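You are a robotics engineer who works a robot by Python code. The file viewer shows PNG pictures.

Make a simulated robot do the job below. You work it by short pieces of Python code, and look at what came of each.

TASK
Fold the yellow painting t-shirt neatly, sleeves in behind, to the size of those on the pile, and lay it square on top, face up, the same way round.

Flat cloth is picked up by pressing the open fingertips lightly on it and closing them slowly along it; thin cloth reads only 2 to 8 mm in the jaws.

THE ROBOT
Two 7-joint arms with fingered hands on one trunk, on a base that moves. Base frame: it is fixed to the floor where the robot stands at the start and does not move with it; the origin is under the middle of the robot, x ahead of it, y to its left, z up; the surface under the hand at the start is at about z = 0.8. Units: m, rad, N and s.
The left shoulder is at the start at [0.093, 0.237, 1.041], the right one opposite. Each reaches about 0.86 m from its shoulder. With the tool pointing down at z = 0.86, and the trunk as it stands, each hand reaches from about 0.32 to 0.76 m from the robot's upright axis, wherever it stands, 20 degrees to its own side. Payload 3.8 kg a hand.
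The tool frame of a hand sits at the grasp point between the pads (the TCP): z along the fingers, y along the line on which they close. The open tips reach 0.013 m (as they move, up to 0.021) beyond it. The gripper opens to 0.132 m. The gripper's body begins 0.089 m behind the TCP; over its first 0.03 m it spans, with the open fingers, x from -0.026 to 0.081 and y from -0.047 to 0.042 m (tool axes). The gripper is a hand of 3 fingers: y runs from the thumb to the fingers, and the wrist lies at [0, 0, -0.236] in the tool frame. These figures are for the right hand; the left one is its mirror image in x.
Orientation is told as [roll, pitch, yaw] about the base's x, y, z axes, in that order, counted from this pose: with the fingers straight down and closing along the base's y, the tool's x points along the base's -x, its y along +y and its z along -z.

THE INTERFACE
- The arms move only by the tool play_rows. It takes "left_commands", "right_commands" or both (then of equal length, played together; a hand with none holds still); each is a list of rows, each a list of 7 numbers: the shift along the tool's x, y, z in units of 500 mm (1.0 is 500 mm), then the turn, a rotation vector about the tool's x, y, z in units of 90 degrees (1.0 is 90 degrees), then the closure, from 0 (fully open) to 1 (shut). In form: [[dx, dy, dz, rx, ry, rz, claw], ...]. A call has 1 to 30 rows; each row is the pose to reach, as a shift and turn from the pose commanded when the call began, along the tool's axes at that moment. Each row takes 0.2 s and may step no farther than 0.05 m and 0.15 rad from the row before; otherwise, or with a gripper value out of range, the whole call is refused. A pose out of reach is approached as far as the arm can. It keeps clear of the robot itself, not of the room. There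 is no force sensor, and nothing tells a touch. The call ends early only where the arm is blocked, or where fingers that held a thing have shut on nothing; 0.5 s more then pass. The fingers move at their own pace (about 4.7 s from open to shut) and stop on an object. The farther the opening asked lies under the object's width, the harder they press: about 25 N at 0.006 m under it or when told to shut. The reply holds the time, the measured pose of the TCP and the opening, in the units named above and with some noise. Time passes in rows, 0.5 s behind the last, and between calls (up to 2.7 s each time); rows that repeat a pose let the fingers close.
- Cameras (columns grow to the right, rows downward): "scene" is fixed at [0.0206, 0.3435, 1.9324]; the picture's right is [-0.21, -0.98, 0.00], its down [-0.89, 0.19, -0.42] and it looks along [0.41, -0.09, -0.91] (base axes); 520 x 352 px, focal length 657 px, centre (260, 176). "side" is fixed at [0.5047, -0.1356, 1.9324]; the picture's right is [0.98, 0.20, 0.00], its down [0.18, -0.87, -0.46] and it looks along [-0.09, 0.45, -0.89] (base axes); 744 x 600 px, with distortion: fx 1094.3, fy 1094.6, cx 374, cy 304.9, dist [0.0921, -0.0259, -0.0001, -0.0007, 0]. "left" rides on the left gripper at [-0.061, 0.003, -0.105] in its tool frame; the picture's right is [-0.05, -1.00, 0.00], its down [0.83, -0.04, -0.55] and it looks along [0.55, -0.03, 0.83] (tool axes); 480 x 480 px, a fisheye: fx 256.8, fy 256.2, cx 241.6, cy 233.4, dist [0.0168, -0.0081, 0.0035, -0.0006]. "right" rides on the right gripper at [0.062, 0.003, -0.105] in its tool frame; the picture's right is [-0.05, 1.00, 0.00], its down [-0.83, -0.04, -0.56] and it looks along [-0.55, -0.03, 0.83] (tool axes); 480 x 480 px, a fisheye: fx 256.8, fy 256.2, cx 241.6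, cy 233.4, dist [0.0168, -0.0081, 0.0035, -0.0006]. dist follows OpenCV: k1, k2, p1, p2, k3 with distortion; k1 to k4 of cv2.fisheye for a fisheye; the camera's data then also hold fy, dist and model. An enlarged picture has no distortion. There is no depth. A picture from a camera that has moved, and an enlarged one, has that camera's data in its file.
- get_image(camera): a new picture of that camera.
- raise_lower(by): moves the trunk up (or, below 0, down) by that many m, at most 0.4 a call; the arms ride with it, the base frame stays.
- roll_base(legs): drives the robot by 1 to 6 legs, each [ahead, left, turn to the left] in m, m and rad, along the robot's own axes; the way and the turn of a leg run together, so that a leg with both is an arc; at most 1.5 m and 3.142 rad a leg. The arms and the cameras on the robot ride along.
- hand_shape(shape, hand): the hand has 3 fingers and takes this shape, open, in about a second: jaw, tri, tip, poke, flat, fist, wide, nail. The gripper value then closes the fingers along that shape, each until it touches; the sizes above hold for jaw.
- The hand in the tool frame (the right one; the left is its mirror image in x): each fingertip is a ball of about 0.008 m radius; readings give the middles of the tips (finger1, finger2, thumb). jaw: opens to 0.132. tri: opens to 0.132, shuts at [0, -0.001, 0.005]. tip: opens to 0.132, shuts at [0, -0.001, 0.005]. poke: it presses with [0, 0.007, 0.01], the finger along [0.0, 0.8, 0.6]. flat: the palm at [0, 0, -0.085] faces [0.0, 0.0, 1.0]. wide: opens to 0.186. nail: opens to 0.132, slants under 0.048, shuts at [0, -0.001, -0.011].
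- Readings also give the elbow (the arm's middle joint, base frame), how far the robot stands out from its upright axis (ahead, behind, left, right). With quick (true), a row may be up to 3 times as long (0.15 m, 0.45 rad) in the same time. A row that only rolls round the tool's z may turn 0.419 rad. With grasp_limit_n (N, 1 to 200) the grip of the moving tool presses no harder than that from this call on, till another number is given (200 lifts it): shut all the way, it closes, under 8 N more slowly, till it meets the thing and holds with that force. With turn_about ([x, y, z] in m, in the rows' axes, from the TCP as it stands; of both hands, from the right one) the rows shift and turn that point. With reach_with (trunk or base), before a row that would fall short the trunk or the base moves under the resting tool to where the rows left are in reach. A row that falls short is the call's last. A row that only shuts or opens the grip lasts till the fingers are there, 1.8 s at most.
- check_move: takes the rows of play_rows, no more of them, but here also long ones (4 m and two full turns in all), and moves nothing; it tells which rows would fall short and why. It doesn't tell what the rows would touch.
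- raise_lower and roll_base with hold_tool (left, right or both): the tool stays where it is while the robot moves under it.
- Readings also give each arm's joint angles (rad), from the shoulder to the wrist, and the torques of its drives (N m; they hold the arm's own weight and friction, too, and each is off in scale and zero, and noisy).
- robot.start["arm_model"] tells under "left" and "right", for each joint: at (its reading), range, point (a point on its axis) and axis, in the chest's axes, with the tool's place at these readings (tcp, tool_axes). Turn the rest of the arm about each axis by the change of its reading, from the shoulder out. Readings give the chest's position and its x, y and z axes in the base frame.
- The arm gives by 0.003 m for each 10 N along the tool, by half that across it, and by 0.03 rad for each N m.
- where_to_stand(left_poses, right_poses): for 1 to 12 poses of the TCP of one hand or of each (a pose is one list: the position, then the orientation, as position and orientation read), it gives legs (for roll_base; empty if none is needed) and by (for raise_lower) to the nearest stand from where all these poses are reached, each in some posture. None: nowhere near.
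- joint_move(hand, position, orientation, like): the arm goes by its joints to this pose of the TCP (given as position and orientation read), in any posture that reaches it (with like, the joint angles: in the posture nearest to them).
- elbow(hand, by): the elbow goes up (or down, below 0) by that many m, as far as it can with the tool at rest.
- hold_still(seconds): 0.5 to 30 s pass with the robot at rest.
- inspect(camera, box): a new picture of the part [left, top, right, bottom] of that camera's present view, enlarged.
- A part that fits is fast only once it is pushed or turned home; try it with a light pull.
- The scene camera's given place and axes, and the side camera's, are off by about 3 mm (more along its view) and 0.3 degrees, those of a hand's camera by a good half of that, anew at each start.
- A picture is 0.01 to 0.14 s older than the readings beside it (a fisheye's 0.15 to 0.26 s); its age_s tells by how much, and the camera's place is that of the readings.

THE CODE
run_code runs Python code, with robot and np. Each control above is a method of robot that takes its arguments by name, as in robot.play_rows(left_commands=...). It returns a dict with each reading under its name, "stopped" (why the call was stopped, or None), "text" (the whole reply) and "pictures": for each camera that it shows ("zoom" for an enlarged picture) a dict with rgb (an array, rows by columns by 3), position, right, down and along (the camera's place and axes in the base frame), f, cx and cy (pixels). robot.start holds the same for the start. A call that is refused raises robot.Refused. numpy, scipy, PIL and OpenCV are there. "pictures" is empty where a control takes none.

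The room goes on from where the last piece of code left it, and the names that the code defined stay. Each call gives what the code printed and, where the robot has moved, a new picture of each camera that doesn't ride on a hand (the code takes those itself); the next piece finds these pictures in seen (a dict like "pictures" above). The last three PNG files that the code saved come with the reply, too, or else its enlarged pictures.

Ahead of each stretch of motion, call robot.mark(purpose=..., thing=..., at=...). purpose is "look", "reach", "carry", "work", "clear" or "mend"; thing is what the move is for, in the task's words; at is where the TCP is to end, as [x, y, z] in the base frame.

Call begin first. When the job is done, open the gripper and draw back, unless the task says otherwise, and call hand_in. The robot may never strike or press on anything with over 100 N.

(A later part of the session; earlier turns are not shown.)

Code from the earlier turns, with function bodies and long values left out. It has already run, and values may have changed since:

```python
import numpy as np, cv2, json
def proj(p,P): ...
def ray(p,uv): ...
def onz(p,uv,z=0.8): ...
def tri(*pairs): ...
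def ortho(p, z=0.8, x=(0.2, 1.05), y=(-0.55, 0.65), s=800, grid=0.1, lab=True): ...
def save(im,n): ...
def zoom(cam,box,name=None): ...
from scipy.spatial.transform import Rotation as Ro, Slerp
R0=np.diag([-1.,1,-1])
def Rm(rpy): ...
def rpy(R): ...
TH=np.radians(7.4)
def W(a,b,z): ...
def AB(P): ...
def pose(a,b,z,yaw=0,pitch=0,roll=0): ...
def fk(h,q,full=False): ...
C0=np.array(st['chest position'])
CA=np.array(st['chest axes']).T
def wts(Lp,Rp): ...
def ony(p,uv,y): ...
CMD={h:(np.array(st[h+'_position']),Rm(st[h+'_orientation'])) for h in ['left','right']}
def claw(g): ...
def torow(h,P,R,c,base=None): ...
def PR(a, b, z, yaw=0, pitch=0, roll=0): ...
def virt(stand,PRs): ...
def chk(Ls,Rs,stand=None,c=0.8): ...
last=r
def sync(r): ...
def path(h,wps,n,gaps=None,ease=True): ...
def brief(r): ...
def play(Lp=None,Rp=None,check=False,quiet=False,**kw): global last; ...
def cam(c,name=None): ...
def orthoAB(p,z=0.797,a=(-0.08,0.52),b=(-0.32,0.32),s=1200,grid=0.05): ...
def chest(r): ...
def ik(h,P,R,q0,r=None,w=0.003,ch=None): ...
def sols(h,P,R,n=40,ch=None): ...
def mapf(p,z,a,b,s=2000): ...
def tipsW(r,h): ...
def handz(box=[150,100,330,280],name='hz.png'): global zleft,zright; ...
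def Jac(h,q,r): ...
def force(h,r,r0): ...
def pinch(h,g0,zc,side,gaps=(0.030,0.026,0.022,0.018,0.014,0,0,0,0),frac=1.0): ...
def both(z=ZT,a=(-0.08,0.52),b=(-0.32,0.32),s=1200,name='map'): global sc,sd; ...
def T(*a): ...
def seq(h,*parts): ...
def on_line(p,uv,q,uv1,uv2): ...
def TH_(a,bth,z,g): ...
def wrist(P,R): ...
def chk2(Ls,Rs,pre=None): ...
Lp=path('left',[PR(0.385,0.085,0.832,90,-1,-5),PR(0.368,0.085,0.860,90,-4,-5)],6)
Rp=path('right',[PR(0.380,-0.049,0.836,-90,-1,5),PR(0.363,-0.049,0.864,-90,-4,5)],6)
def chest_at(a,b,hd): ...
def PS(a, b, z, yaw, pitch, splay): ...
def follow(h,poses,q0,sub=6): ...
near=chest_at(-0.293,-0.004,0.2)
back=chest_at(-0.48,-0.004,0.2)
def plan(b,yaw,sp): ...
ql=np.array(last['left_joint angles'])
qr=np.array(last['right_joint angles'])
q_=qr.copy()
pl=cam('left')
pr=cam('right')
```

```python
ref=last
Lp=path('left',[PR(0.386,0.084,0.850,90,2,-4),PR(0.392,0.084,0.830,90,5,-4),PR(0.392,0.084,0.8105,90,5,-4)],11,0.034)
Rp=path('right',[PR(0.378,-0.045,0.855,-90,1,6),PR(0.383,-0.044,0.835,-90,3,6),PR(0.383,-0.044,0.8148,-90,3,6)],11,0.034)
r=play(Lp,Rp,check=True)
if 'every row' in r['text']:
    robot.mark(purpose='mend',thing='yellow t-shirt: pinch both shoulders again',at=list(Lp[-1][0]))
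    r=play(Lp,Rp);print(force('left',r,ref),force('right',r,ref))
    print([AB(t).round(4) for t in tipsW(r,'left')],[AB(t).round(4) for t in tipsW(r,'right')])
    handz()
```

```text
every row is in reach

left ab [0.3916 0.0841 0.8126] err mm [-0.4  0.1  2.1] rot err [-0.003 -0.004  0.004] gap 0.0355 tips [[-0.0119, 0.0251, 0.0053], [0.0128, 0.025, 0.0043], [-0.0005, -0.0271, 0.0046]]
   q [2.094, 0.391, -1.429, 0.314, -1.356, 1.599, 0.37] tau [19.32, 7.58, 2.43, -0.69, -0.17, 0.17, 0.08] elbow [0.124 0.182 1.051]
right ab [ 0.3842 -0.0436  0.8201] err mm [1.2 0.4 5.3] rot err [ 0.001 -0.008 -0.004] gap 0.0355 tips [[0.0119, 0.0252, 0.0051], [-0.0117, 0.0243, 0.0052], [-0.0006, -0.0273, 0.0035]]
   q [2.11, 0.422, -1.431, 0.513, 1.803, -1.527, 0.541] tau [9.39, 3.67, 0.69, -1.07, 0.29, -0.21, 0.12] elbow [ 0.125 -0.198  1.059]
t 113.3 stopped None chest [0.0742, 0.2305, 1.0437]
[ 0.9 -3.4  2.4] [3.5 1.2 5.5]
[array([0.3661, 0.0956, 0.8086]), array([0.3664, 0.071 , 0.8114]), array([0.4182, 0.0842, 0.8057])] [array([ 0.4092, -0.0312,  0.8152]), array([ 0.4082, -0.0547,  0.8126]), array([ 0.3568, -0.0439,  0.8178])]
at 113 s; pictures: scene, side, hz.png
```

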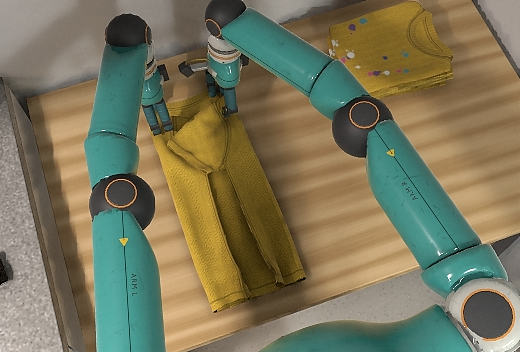

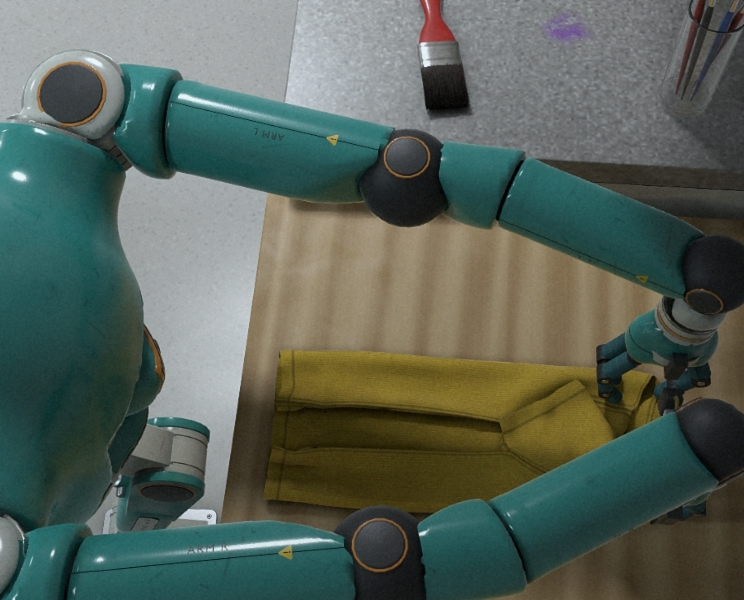

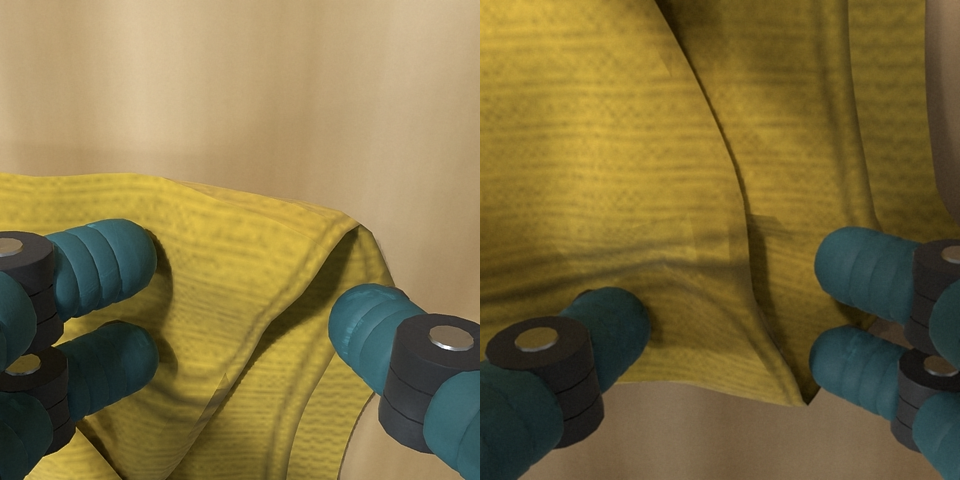

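```python
robot.mark(purpose='work',thing='yellow t-shirt: pinch both shoulders',at=list(CMD['left'][0]))
gs=(0.034,0.030,0.0265,0.023,0.0195,0.016,0.0125,0,0,0,0)
Lp=seq('left',lambda:path('left',[PR(0.392,0.084,0.809,90,4,-4)],1),lambda:pinch('left',0.034,0.8085,+1,gaps=gs[1:],frac=1.0))
Rp=seq('right',lambda:path('right',[PR(0.383,-0.044,0.8138,-90,1.5,3)],1),lambda:pinch('right',0.034,0.8132,-1,gaps=gs[1:],frac=1.0))
r=play(Lp,Rp);print(force('left',r,ref),force('right',r,ref))
handz()
```

```text
left ab [0.3774 0.0835 0.812 ] err mm [ 0.4 -0.6  3.5] rot err [ 0.002 -0.002  0.002] gap 0.0085 tips [[-0.012, 0.0065, 0.0032], [0.0117, 0.0075, 0.0031], [0.0, -0.007, 0.0014]]
   q [2.073, 0.555, -1.429, 0.677, -1.363, 1.546, 0.562] tau [17.17, 6.29, 4.03, -0.76, 0.02, 0.35, 0.0] elbow [0.128 0.235 1.057]
right ab [ 0.3693 -0.0436  0.8172] err mm [1.3 0.4 4. ] rot err [ 0.003 -0.007 -0.003] gap 0.0119 tips [[0.0119, 0.0095, 0.0025], [-0.0126, 0.0108, 0.0024], [0.0005, -0.0069, 0.0001]]
   q [2.107, 0.511, -1.449, 0.756, 1.761, -1.499, 0.695] tau [9.79, 4.7, 1.53, -1.68, 0.13, -0.51, 0.09] elbow [ 0.128 -0.225  1.064]
t 115.8 stopped None chest [0.0746, 0.2304, 1.0436]
[ 1.9 -1.9  6.1] [4.1 2.7 3.9]
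at 116 s; pictures: scene, side, hz.png
```

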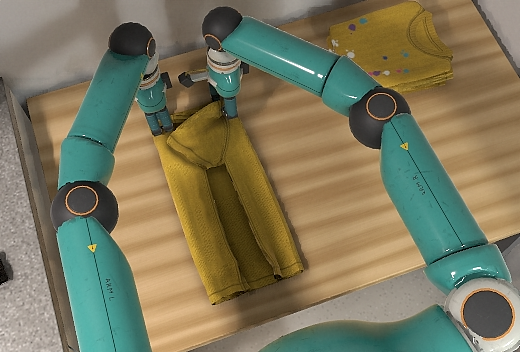

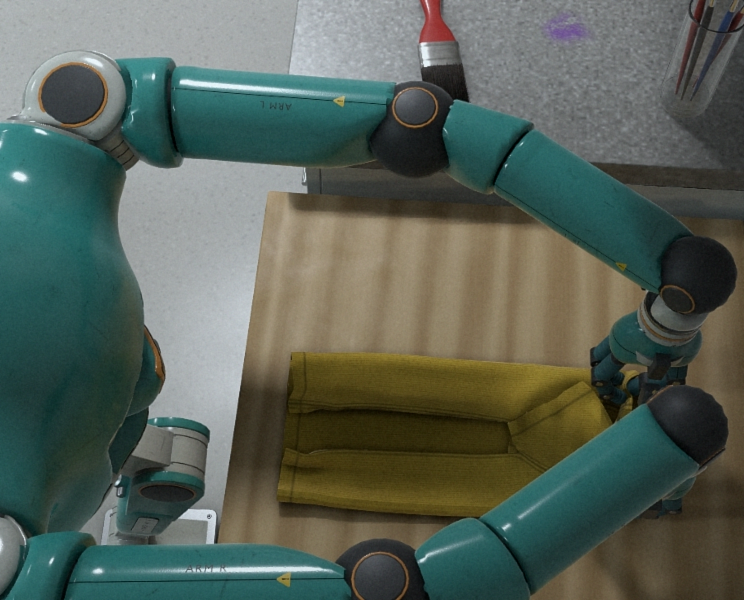

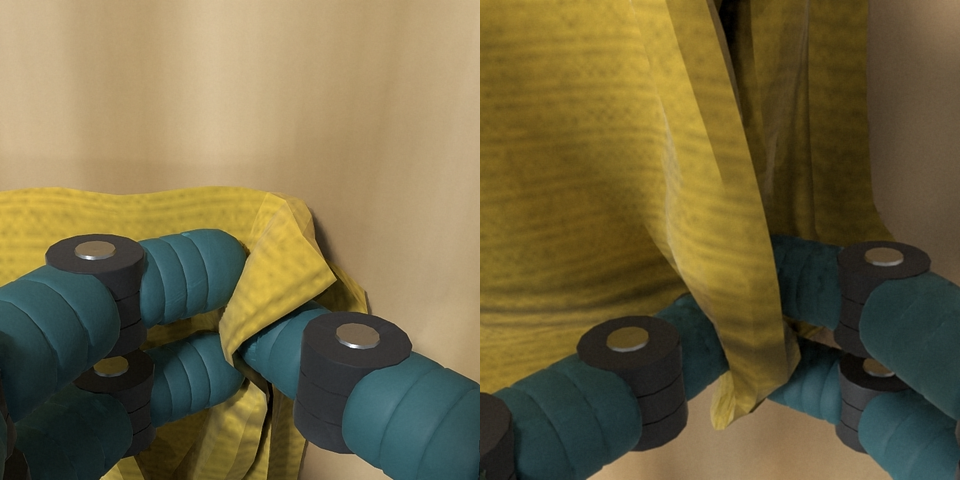

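```python
Lp=path('left',[PR(0.368,0.084,0.838,90,1,-5),PR(0.335,0.084,0.882,90,-4,-5),PR(0.28,0.084,0.935,90,-11,-6),PR(0.225,0.084,0.968,90,-16,-6)],14)
Rp=path('right',[PR(0.361,-0.044,0.842,-90,0,4),PR(0.330,-0.044,0.884,-90,-4,5),PR(0.278,-0.044,0.934,-90,-11,6),PR(0.225,-0.044,0.966,-90,-16,6)],14)
r=play(Lp,Rp,check=True)
if 'every row' in r['text']:
    robot.mark(purpose='work',thing='yellow t-shirt: fold in half',at=list(Lp[-1][0]))
    r=play(Lp,Rp)
    save(np.hstack([cam('left')['rgb'],cam('right')['rgb']]),'h.png')
    zs1=zoom('scene',[120,100,330,320],'zs1.png')
```

```text
every row is in reach

left ab [0.2246 0.084  0.9683] err mm [-0.4 -0.   0.3] rot err [ 0.003  0.006 -0.003] gap 0.0079 tips [[-0.012, 0.0065, 0.0032], [0.0129, 0.006, 0.0024], [0.0003, -0.0052, 0.0016]]
   q [2.307, 1.127, -1.33, 1.929, -1.436, 1.478, 1.342] tau [14.86, 3.62, 9.03, -2.16, -0.29, 0.13, -0.05] elbow [0.063 0.388 1.163]
right ab [ 0.2246 -0.0445  0.9662] err mm [-0.4 -0.5  0.2] rot err [-0.002  0.003  0.002] gap 0.0104 tips [[0.0122, 0.0071, 0.0034], [-0.0126, 0.0104, 0.003], [0.0005, -0.0069, 0.0001]]
   q [2.363, 0.997, -1.384, 1.864, 1.703, -1.45, 1.419] tau [9.58, 3.62, 4.79, -4.07, -0.57, 0.02, 0.12] elbow [ 0.08  -0.355  1.173]
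t 119.6 stopped None chest [0.0754, 0.2305, 1.0432]
at 120 s; pictures: scene, side, h.png, zs1.png
```

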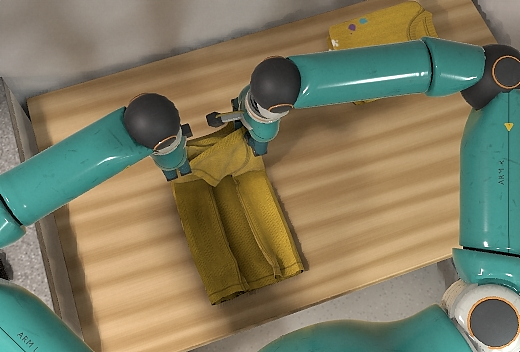

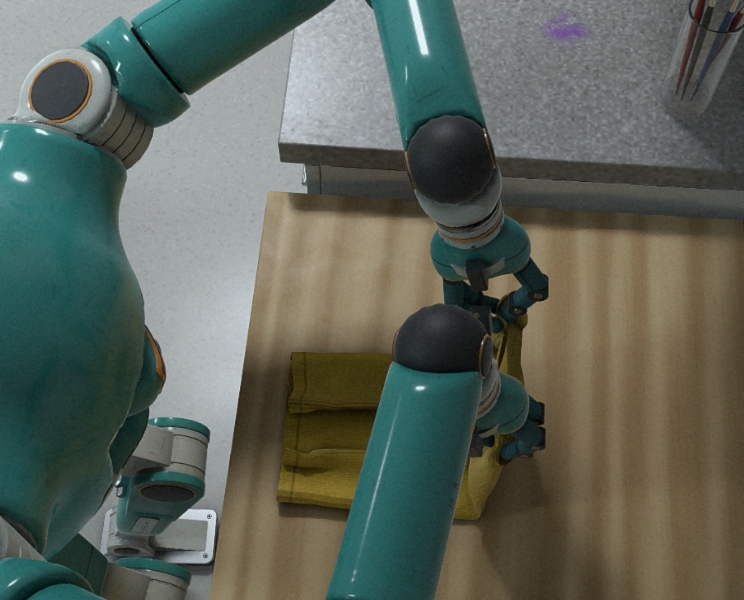

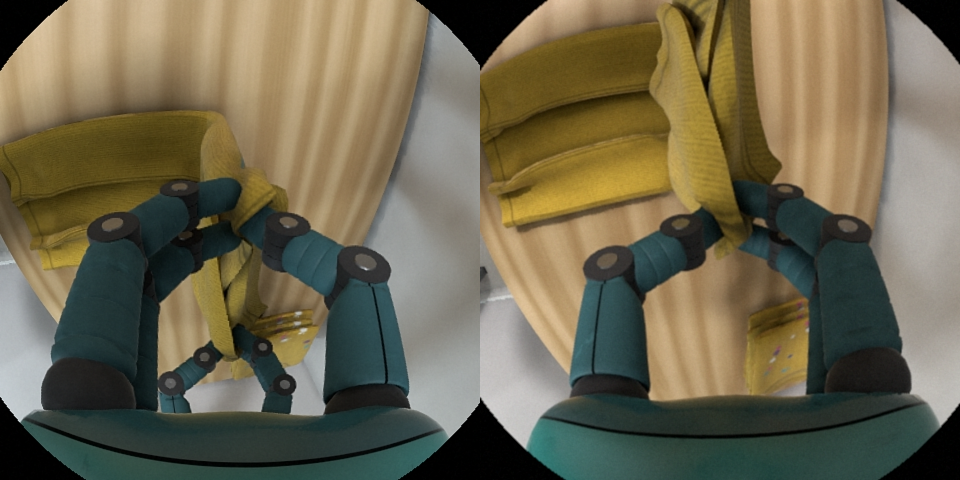

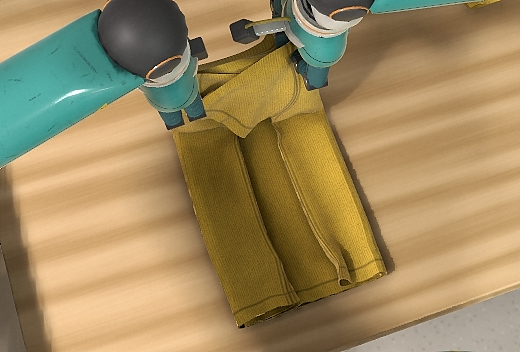

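```python
robot.mark(purpose='work',thing='yellow t-shirt: fold in half',at=list(CMD['left'][0]))
r=robot.roll_base(legs=[[-0.13,0,0]],hold_tool='both');last=r;brief(r);print(AB(list(r['robot x, y, heading'][:2])+[0]),r['robot x, y, heading'],r['stands out'])
sync(r)
sc=zoom('scene',[130,100,330,325]);sd=cam('side')
save(np.hstack([orthoAB(sc,0.805,a=(-0.06,0.32),b=(-0.12,0.16),s=1500),orthoAB(sd,0.805,a=(-0.06,0.32),b=(-0.12,0.16),s=1500)]),'m.png')
```

```text
left ab [0.2247 0.085  0.9675] err mm [-0.3  1.  -0.5] rot err [-0.     0.     0.004] gap 0.0068 tips [[-0.012, 0.0065, 0.0032], [0.0129, 0.006, 0.0024], [0.0003, -0.0052, 0.0016]]
   q [2.26, 0.918, -1.346, 1.354, -1.491, 1.473, 0.969] tau [19.06, 6.06, 8.95, -1.14, -0.33, 0.01, 0.08] elbow [-0.034  0.331  1.143]
right ab [ 0.2247 -0.0427  0.9652] err mm [-0.3  1.3 -0.8] rot err [-0.002  0.001  0.003] gap 0.0072 tips [[0.0123, 0.0078, 0.0037], [-0.0116, 0.0092, 0.0039], [-0.0003, -0.0062, 0.001]]
   q [2.325, 0.801, -1.429, 1.278, 1.689, -1.433, 1.011] tau [11.36, 5.49, 4.66, -3.61, -0.39, 0.13, 0.07] elbow [-0.024 -0.299  1.154]
t 123.5 stopped None chest [-0.054, 0.2135, 1.0429]
[-0.42024879 -0.00814162  0.        ] [-0.1002, 0.2038, 0.136] [0.69, 0.28, 0.4, 0.36]
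at 124 s; pictures: scene, side, m.png
```

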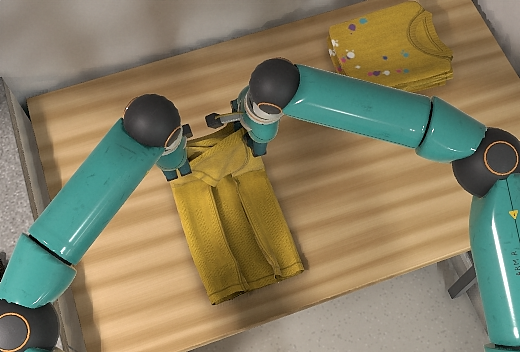

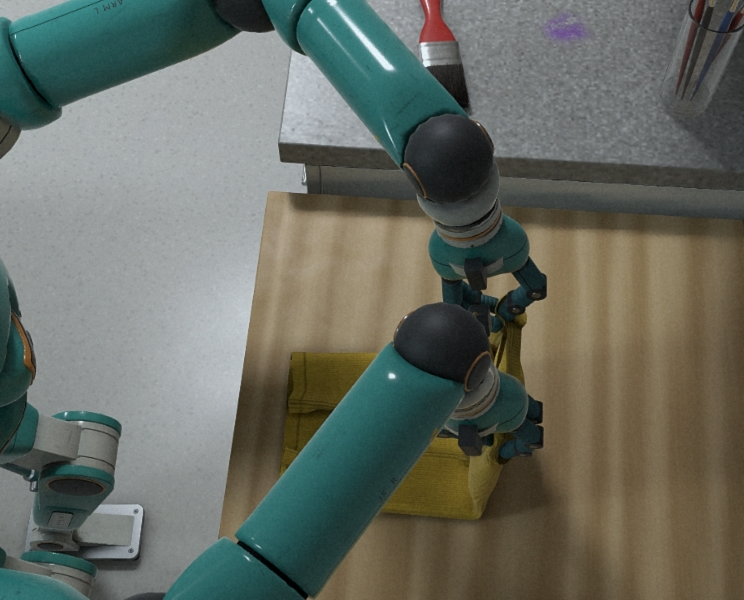

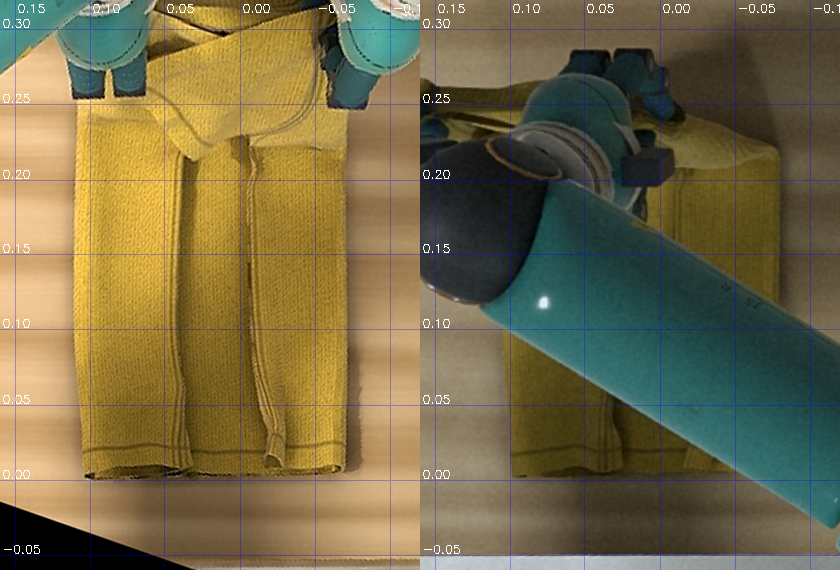

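```python
Lp=path('left',[PR(0.205,0.085,0.992,90,-18,-6),PR(0.175,0.085,0.988,90,-21,-6),PR(0.135,0.085,0.955,90,-25,-6),PR(0.105,0.085,0.915,90,-28,-6)],14)
Rp=path('right',[PR(0.205,-0.043,0.982,-90,-18,6),PR(0.177,-0.043,0.979,-90,-21,6),PR(0.140,-0.043,0.948,-90,-25,6),PR(0.112,-0.043,0.912,-90,-28,6)],14)
r=play(Lp,Rp,check=True)
def packet(a=(-0.06,0.32),b=(-0.12,0.16),z=0.81,box=[130,100,330,325]):
    global sc,sd
    sc=zoom('scene',box);sd=cam('side')
    save(np.hstack([orthoAB(sc,z,a=a,b=b,s=1700),orthoAB(sd,z,a=a,b=b,s=1700)]),'m.png')
if 'every row' in r['text']:
    robot.mark(purpose='work',thing='yellow t-shirt: fold in half',at=list(Lp[-1][0]))
    r=play(Lp,Rp)
    save(np.hstack([cam('left')['rgb'],cam('right')['rgb']]),'h.png')
    packet()
```

```text
every row is in reach

left ab [0.1044 0.0851 0.9155] err mm [-0.6  0.1  0.5] rot err [ 0.002 -0.001  0.   ] gap 0.0067 tips [[-0.012, 0.0065, 0.0032], [0.0129, 0.006, 0.0024], [0.0003, -0.0052, 0.0016]]
   q [2.21, 1.147, -1.391, 2.14, -1.796, 1.367, 1.562] tau [14.36, 4.02, 9.07, -1.85, -0.49, 0.06, 0.05] elbow [-0.066  0.4    1.137]
right ab [ 0.111  -0.0432  0.912 ] err mm [-1.  -0.2 -0. ] rot err [-0.     0.006  0.002] gap 0.007 tips [[0.0123, 0.0078, 0.0037], [-0.0116, 0.0092, 0.0039], [-0.0003, -0.0062, 0.001]]
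   q [2.299, 0.995, -1.484, 2.039, 1.36, -1.335, 1.635] tau [8.99, 4.25, 4.87, -4.37, -0.51, -0.09, 0.01] elbow [-0.043 -0.359  1.152]
t 127.4 stopped None chest [-0.0545, 0.2134, 1.0424]
at 128 s; pictures: scene, side, h.png, m.png
```

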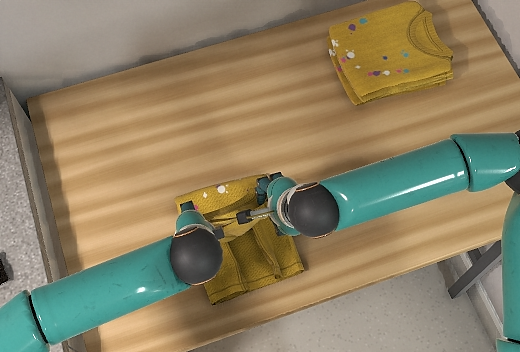

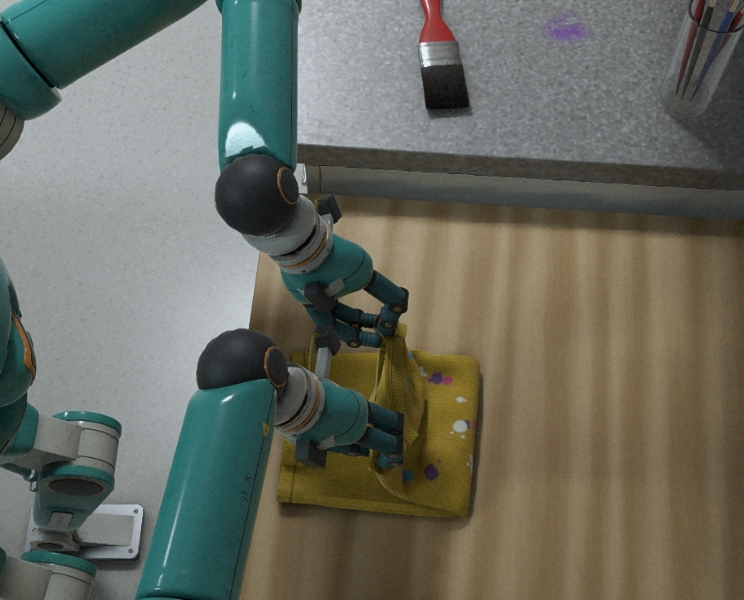

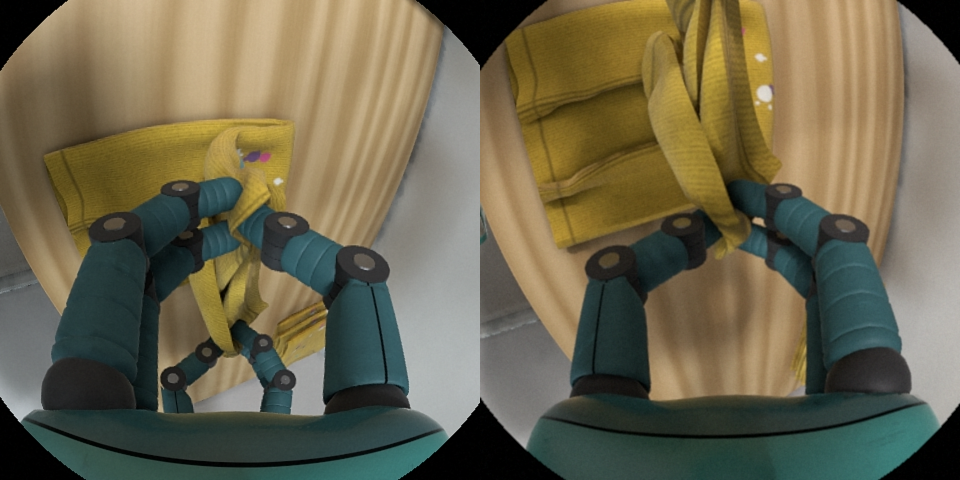

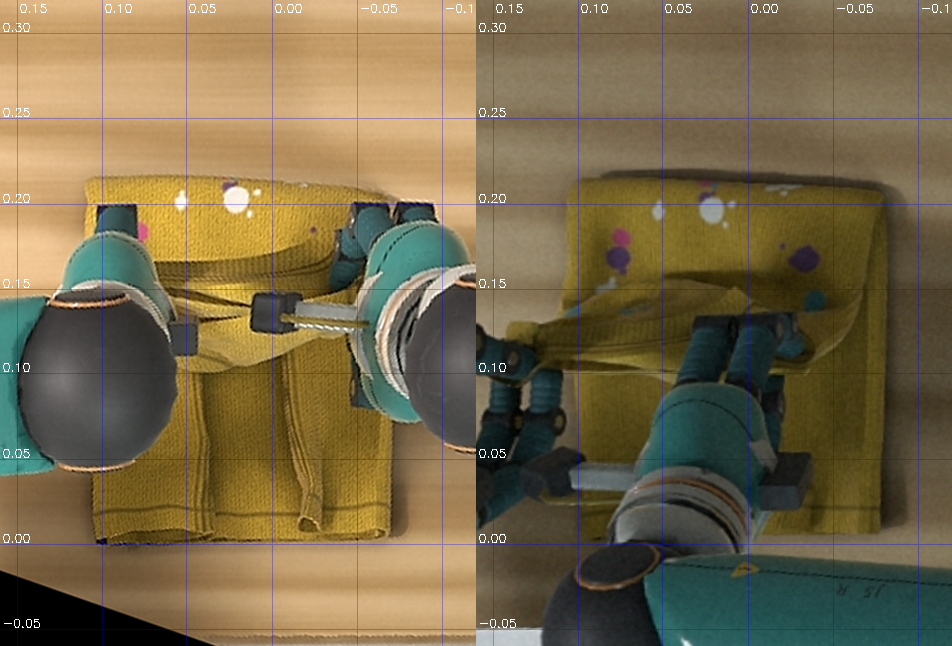

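```python
Lp=path('left',[PR(0.074,0.085,0.896,90,-30,-6),PR(0.056,0.085,0.870,90,-32,-6),PR(0.050,0.085,0.850,90,-33,-6)],8)
Rp=path('right',[PR(0.085,-0.043,0.894,-90,-30,6),PR(0.068,-0.043,0.872,-90,-32,6),PR(0.061,-0.043,0.853,-90,-33,6)],8)
r=play(Lp,Rp,check=True)
if 'every row' in r['text']:
    robot.mark(purpose='work',thing='yellow t-shirt: fold in half',at=list(Lp[-1][0]))
    r=play(Lp,Rp)
    handz([60,40,420,400])
    packet()
```

```text
every row is in reach

left ab [0.0494 0.085  0.85  ] err mm [-0.6 -0.   0. ] rot err [-0.004  0.004  0.001] gap 0.0067 tips [[-0.012, 0.0065, 0.0032], [0.0129, 0.006, 0.0024], [0.0003, -0.0052, 0.0016]]
   q [2.1, 1.115, -1.489, 2.41, -2.11, 1.405, 1.89] tau [13.1, 4.18, 7.78, -1.04, -0.56, 0.16, -0.04] elbow [-0.057  0.399  1.107]
right ab [ 0.0601 -0.0429  0.8534] err mm [-0.9  0.1  0.4] rot err [-0.002  0.005  0.004] gap 0.007 tips [[0.0123, 0.0078, 0.0037], [-0.0116, 0.0092, 0.0039], [-0.0003, -0.0062, 0.001]]
   q [2.232, 0.946, -1.587, 2.286, 1.079, -1.372, 1.965] tau [8.57, 2.86, 4.0, -3.3, -0.74, -0.16, 0.06] elbow [-0.033 -0.35   1.131]
t 130.8 stopped None chest [-0.0548, 0.2136, 1.0439]
at 131 s; pictures: scene, side, hz.png, m.png
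```

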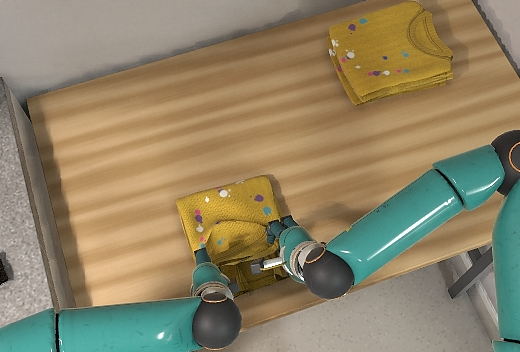

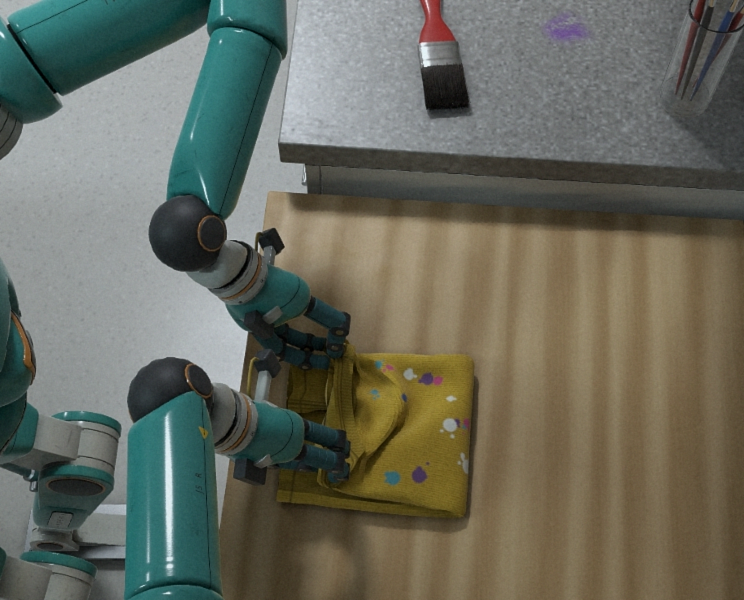

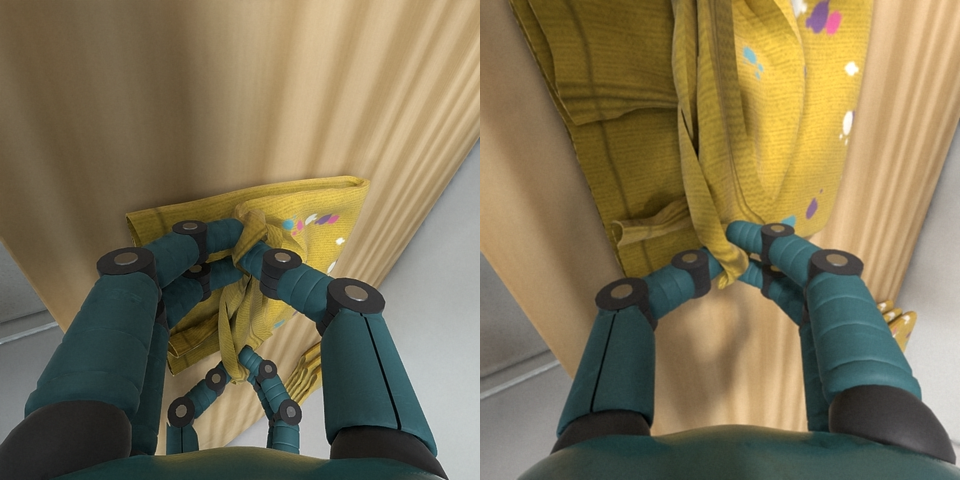

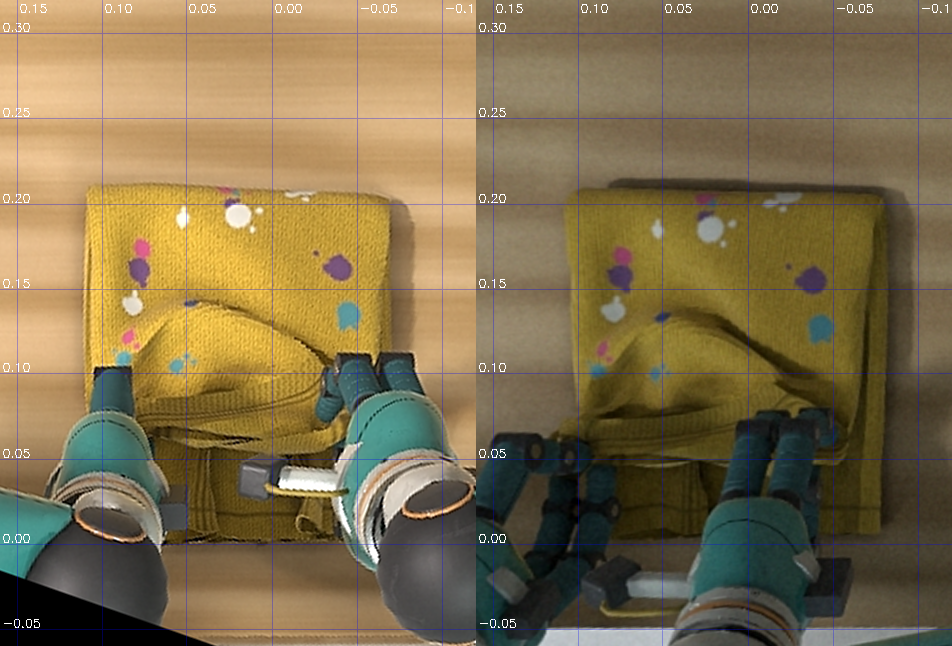

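```python
Lp=path('left',[PR(0.043,0.087,0.840,90,-33,-6),PR(0.038,0.088,0.832,90,-32,-6)],4)
Rp=path('right',[PR(0.054,-0.047,0.844,-90,-33,6),PR(0.049,-0.049,0.836,-90,-32,6)],4)
r=play(Lp,Rp,check=True)
if 'every row' in r['text']:
    robot.mark(purpose='work',thing='yellow t-shirt: fold in half',at=list(Lp[-1][0]))
    r=play(Lp,Rp)
    handz([100,40,400,340])
    packet()
    zs2=zoom('side',[270,330,490,530],'zs2.png')
```

```text
every row is in reach

left ab [0.0379 0.0882 0.8319] err mm [-0.1  0.2 -0.1] rot err [ 0.    -0.003  0.001] gap 0.0067 tips [[-0.012, 0.0065, 0.0032], [0.0129, 0.006, 0.0024], [0.0003, -0.0052, 0.0016]]
   q [2.056, 1.107, -1.506, 2.443, -2.164, 1.419, 1.927] tau [13.31, 5.76, 7.03, -0.63, -0.38, 0.42, -0.01] elbow [-0.054  0.4    1.095]
right ab [ 0.0484 -0.0484  0.8357] err mm [-0.6  0.6 -0.3] rot err [0.003 0.001 0.004] gap 0.007 tips [[0.0123, 0.0078, 0.0037], [-0.0116, 0.0092, 0.0039], [-0.0003, -0.0062, 0.001]]
   q [2.192, 0.951, -1.602, 2.328, 1.03, -1.374, 2.004] tau [8.27, 4.64, 3.84, -2.84, -0.3, -0.42, 0.03] elbow [-0.031 -0.354  1.119]
t 132.0 stopped None chest [-0.0547, 0.2137, 1.0437]
at 133 s; pictures: scene, side, hz.png, m.png, zs2.png
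```

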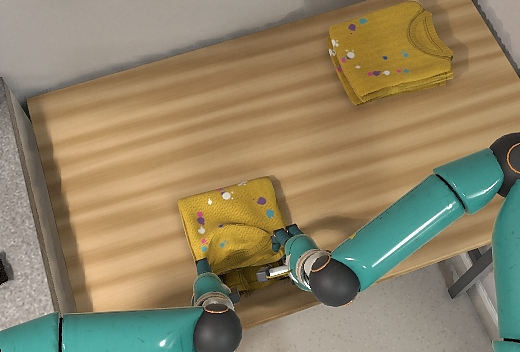

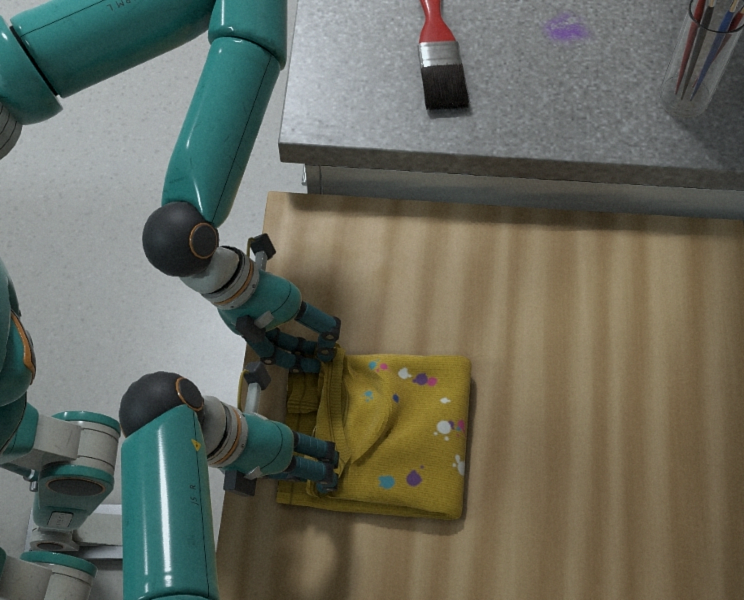

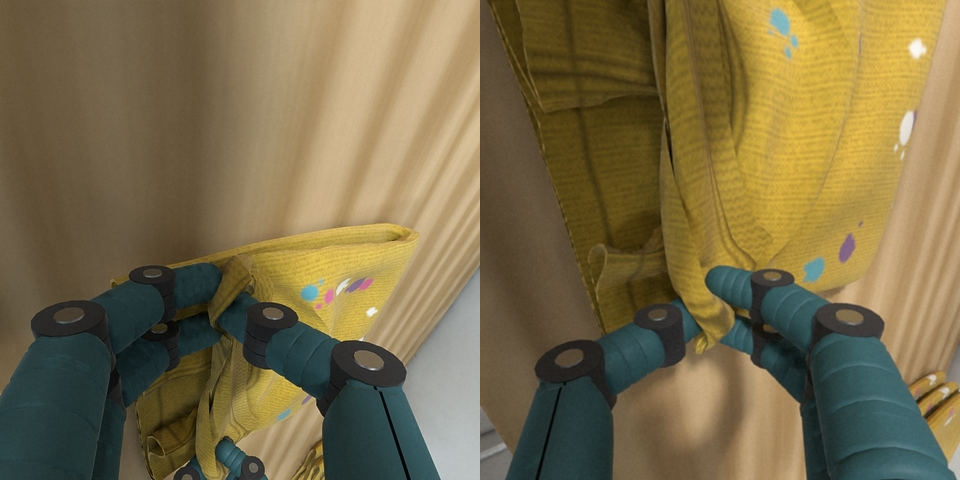

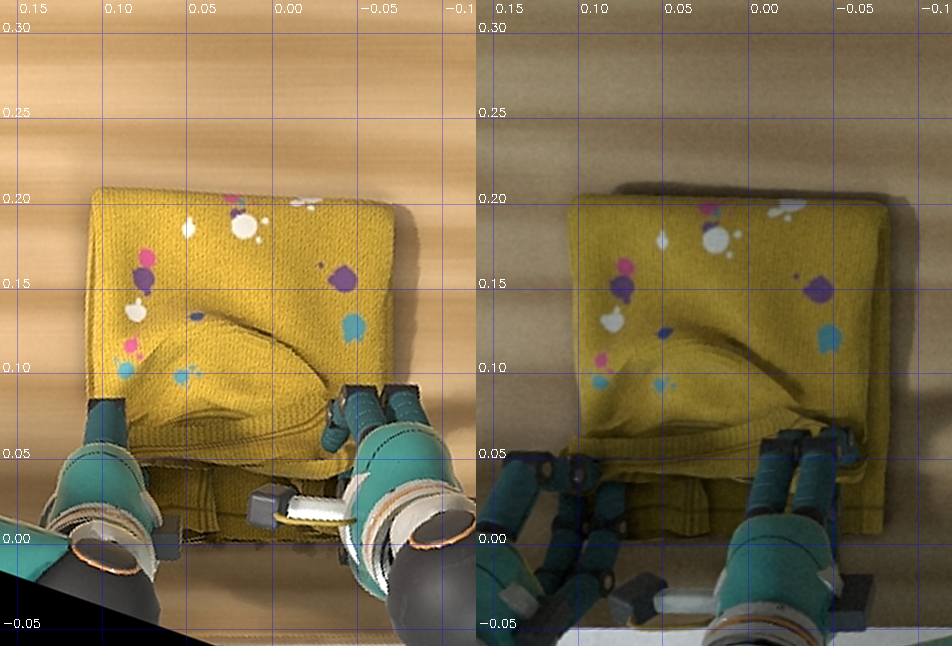

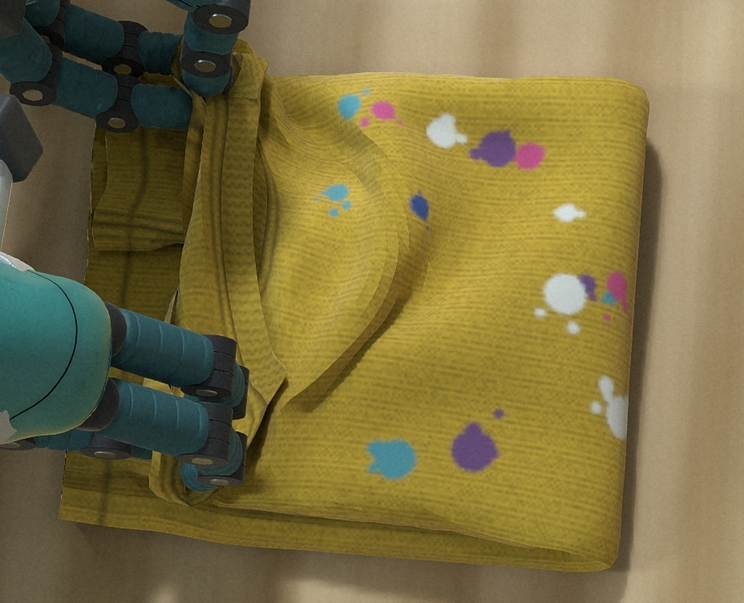

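```python
Lp=seq('left',lambda:path('left',[PR(0.020,0.088,0.837,90,-20,-6)],7,0.034,ease=False),lambda:path('left',[PR(0.006,0.088,0.850,90,-14,-6)],3))
Rp=seq('right',lambda:path('right',[PR(0.030,-0.049,0.841,-90,-20,6)],7,0.034,ease=False),lambda:path('right',[PR(0.014,-0.049,0.854,-90,-14,6)],3))
r=play(Lp,Rp,check=True)
if 'every row' in r['text']:
    robot.mark(purpose='clear',thing='yellow t-shirt: let go of the shoulders',at=list(Lp[-1][0]))
    r=play(Lp,Rp)
    handz([100,40,400,340])
    packet()
    zs2=zoom('side',[250,330,490,530],'zs2.png')
```

```text
every row is in reach

left ab [0.0052 0.0879 0.8508] err mm [-0.8 -0.1  0.8] rot err [-0.003 -0.002 -0.002] gap 0.0342 tips [[-0.0121, 0.0247, 0.0051], [0.0116, 0.0245, 0.005], [0.0003, -0.0262, 0.0029]]
   q [2.11, 1.162, -1.396, 2.33, -1.679, 1.351, 1.681] tau [13.49, 3.82, 7.99, -0.99, -0.42, 0.07, 0.04] elbow [-0.065  0.41   1.114]
right ab [ 0.0134 -0.0491  0.8546] err mm [-0.6 -0.1  0.6] rot err [0.003 0.001 0.004] gap 0.0335 tips [[0.0118, 0.0251, 0.0051], [-0.011, 0.0252, 0.0054], [-0.0005, -0.026, 0.005]]
   q [2.243, 1.014, -1.508, 2.227, 1.492, -1.293, 1.749] tau [8.34, 2.35, 4.48, -3.71, -0.5, 0.08, 0.0] elbow [-0.042 -0.369  1.137]
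t 138.6 stopped None chest [-0.0544, 0.2133, 1.0431]
at 140 s; pictures: scene, side, hz.png, m.png, zs2.png
```

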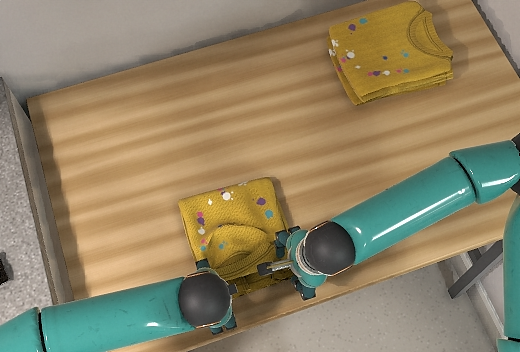

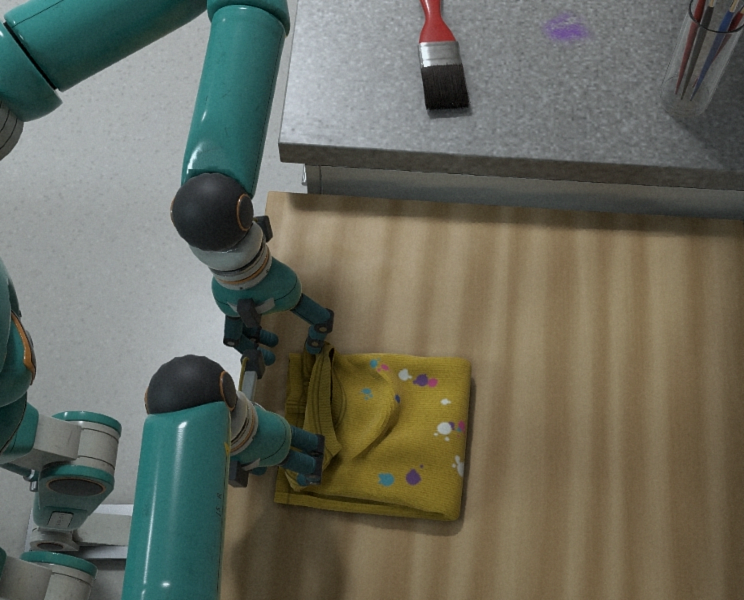

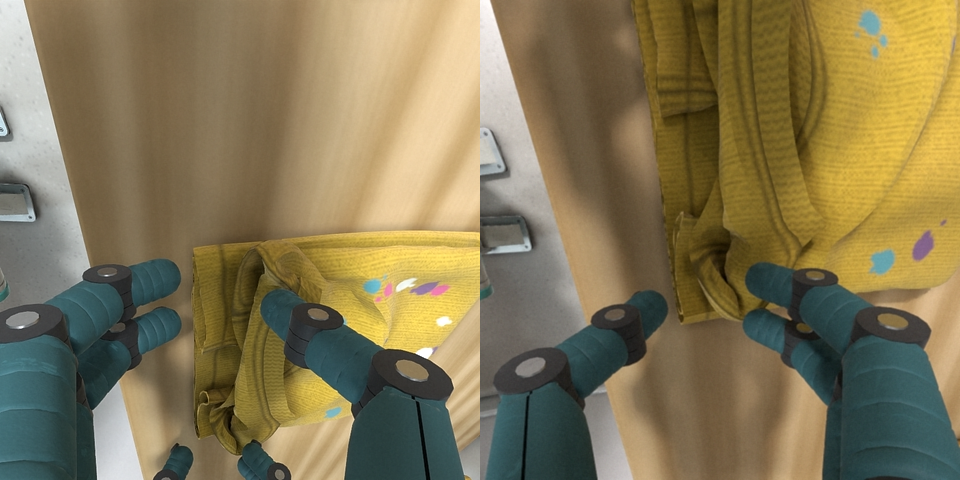

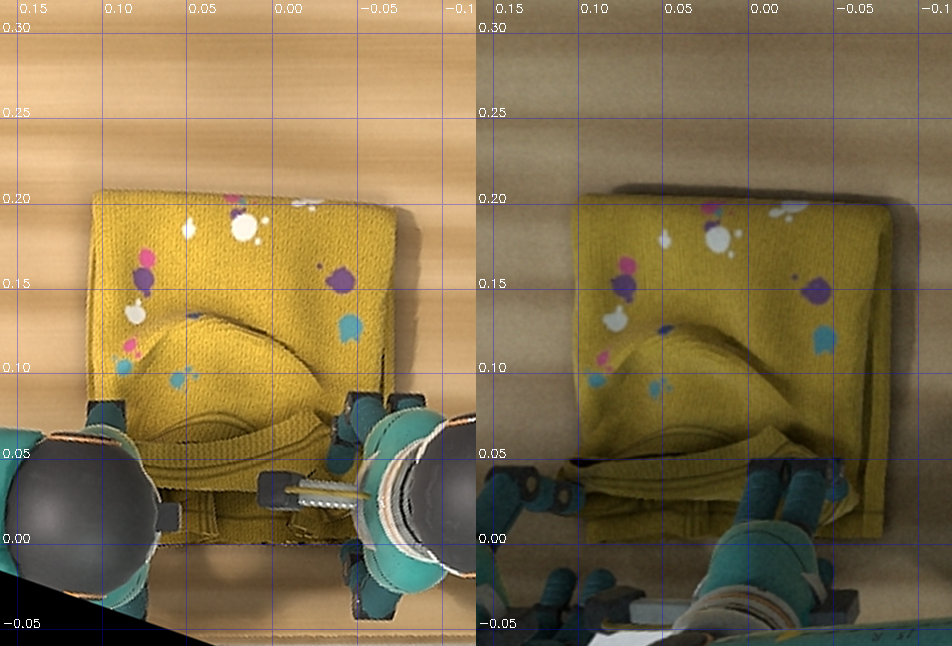

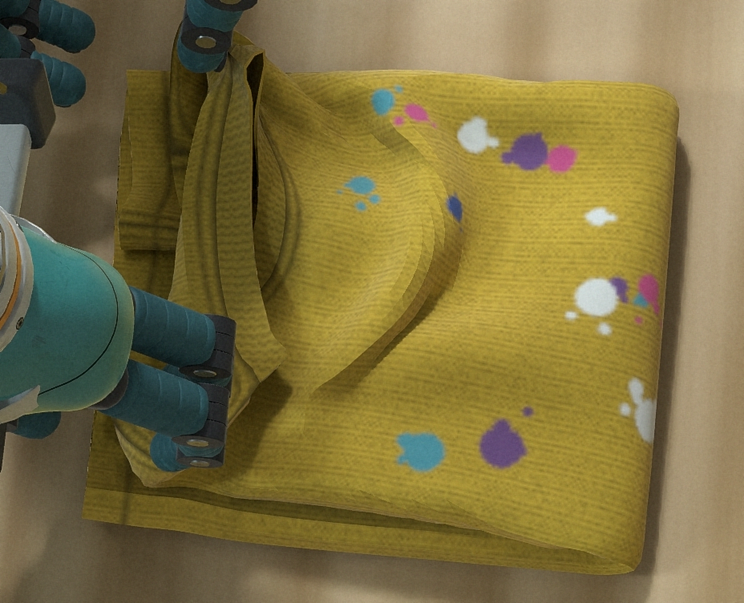

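```python
za=zoom('left',[225,170,345,290],'za.png')
zb=zoom('right',[205,130,345,270],'zb.png')
zs1=zoom('scene',[190,215,310,300],'zs1.png')
```

```text
at 140 s; pictures: za.png, zb.png, zs1.png
```

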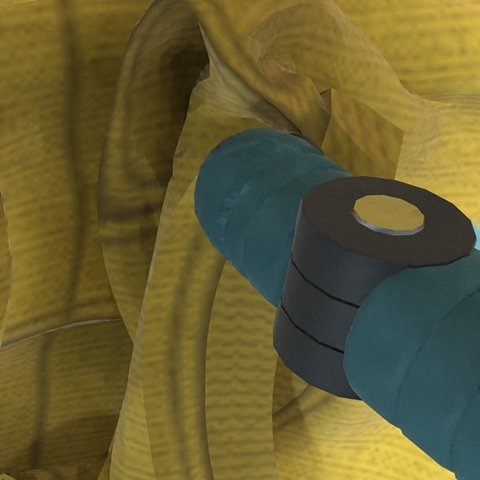

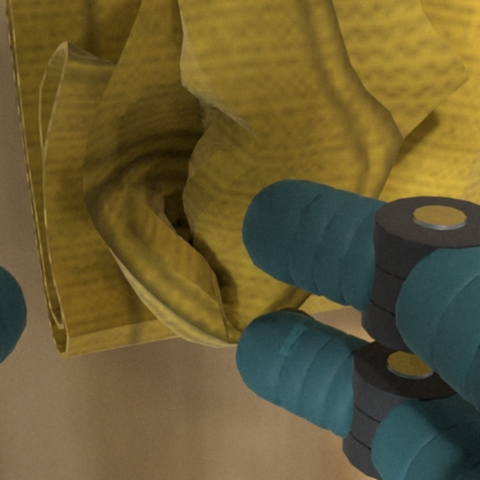

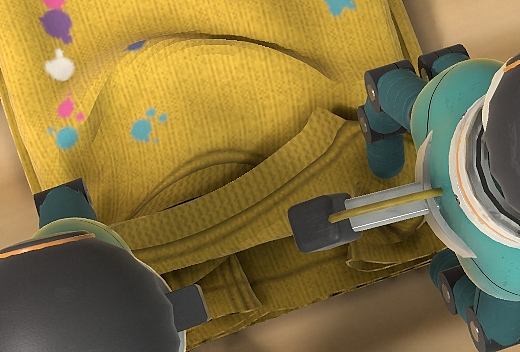

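```python
print('R tip',T((zb,(469,75)),(zs2,(281,368))),T((zb,(469,75)),(zs1,(317,109))),T((zs1,(317,109)),(zs2,(281,368))))
print('R base',T((zb,(403,138)),(zs1,(345,121))))
print('R corner',T((zb,(236,346)),(zs2,(150,486))))
for uv in [(150,217),(200,197),(250,170)]:
    print(uv,AB(on_line(zs1,uv,zs2,(249,150),(256,270))).round(4))
print('L corner',T((za,(329,90)),(zs2,(264,50))))
print('L tip',T((za,(298,134)),(zs2,(250,55))))
zs2b=zoom('side',[285,330,365,400],'zs2b.png')
print('teal',T((zs1,(144,129)),(zs2,(360,186))),'blue',T((zs1,(137,46)),(zs2,(455,208))),'white',T((zs1,(60,67)),(zs2,(472,135))))
```

```text
R tip (array([ 0.0731, -0.0252,  0.8439]), array([0.0056, 0.0056])) (array([ 0.0624, -0.0149,  0.865 ]), array([0.0021, 0.0021])) (array([ 0.0722, -0.0202,  0.8247]), array([0.0044, 0.0044]))
R base (array([ 0.0535, -0.0231,  0.8651]), array([0.0013, 0.0013]))
R corner (array([ 0.034 , -0.07  ,  0.8359]), array([0.0062, 0.0062]))
(150, 217) [0.0489 0.0655 0.841 ]
(200, 197) [0.0522 0.0427 0.8344]
(250, 170) [0.0558 0.0193 0.8366]
L corner (array([0.0504, 0.0934, 0.8357]), array([0.0021, 0.0021]))
L tip (array([0.0454, 0.0889, 0.8397]), array([0.0026, 0.0026]))
teal (array([0.0925, 0.0533, 0.8167]), array([0.0023, 0.0023])) blue (array([0.1276, 0.0449, 0.8222]), array([0.0022, 0.0022])) white (array([0.1323, 0.0787, 0.8132]), array([0.0028, 0.0028]))
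at 140 s; pictures: zs2b.png
```

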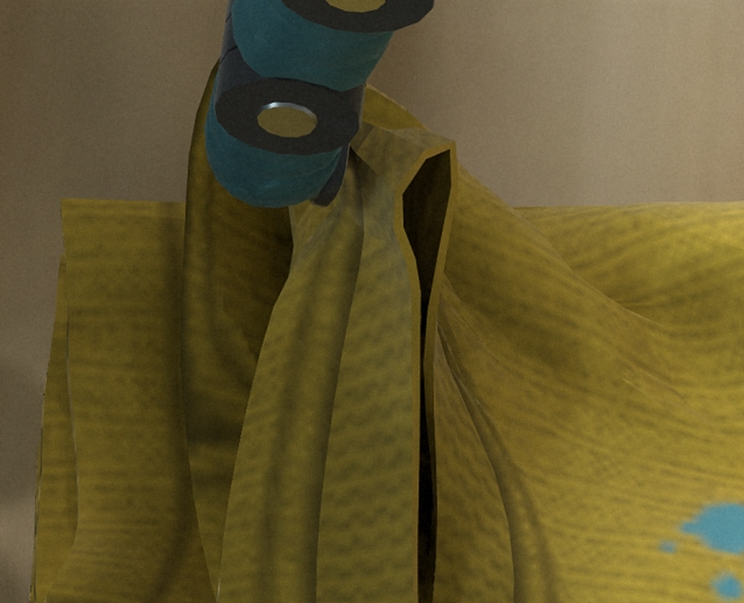

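```python
Lp=path('left',[PR(0.012,0.086,0.868,90,-6,-9),PR(0.045,0.081,0.868,90,10,-11),PR(0.046,0.081,0.841,90,14,-11)],11,0.034)
Rp=path('right',[PR(0.022,-0.043,0.872,-90,-6,9),PR(0.058,-0.029,0.872,-90,10,11),PR(0.059,-0.029,0.845,-90,14,11)],11,0.038)
r=play(Lp,Rp,check=True)
if 'every row' in r['text']:
    robot.mark(purpose='mend',thing='yellow t-shirt: turned-back collar',at=list(Lp[-1][0]))
    r=play(Lp,Rp)
    handz([130,80,350,300])
    zs1=zoom('scene',[180,195,320,305],'zs1.png')
```

```text
every row is in reach

left ab [0.0452 0.0811 0.8408] err mm [-0.8  0.1 -0.2] rot err [-0.     0.002 -0.   ] gap 0.0342 tips [[-0.0121, 0.0247, 0.0051], [0.0116, 0.0245, 0.005], [0.0003, -0.0262, 0.0029]]
   q [2.03, 1.045, -1.382, 1.751, -1.157, 1.428, 1.094] tau [17.19, 5.68, 9.14, -0.66, 0.09, 0.0, 0.08] elbow [-0.044  0.384  1.085]
right ab [ 0.0586 -0.0285  0.8445] err mm [-0.4  0.5 -0.5] rot err [-0.003  0.001 -0.001] gap 0.0371 tips [[0.0124, 0.026, 0.0051], [-0.012, 0.0271, 0.005], [-0.0003, -0.0281, 0.0042]]
   q [2.107, 0.874, -1.436, 1.611, 2.011, -1.403, 1.133] tau [10.73, 5.22, 5.28, -2.31, 0.2, -0.02, 0.01] elbow [-0.02  -0.337  1.093]
t 142.9 stopped None chest [-0.0543, 0.2136, 1.0431]
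at 143 s; pictures: scene, side, hz.png, zs1.png
```

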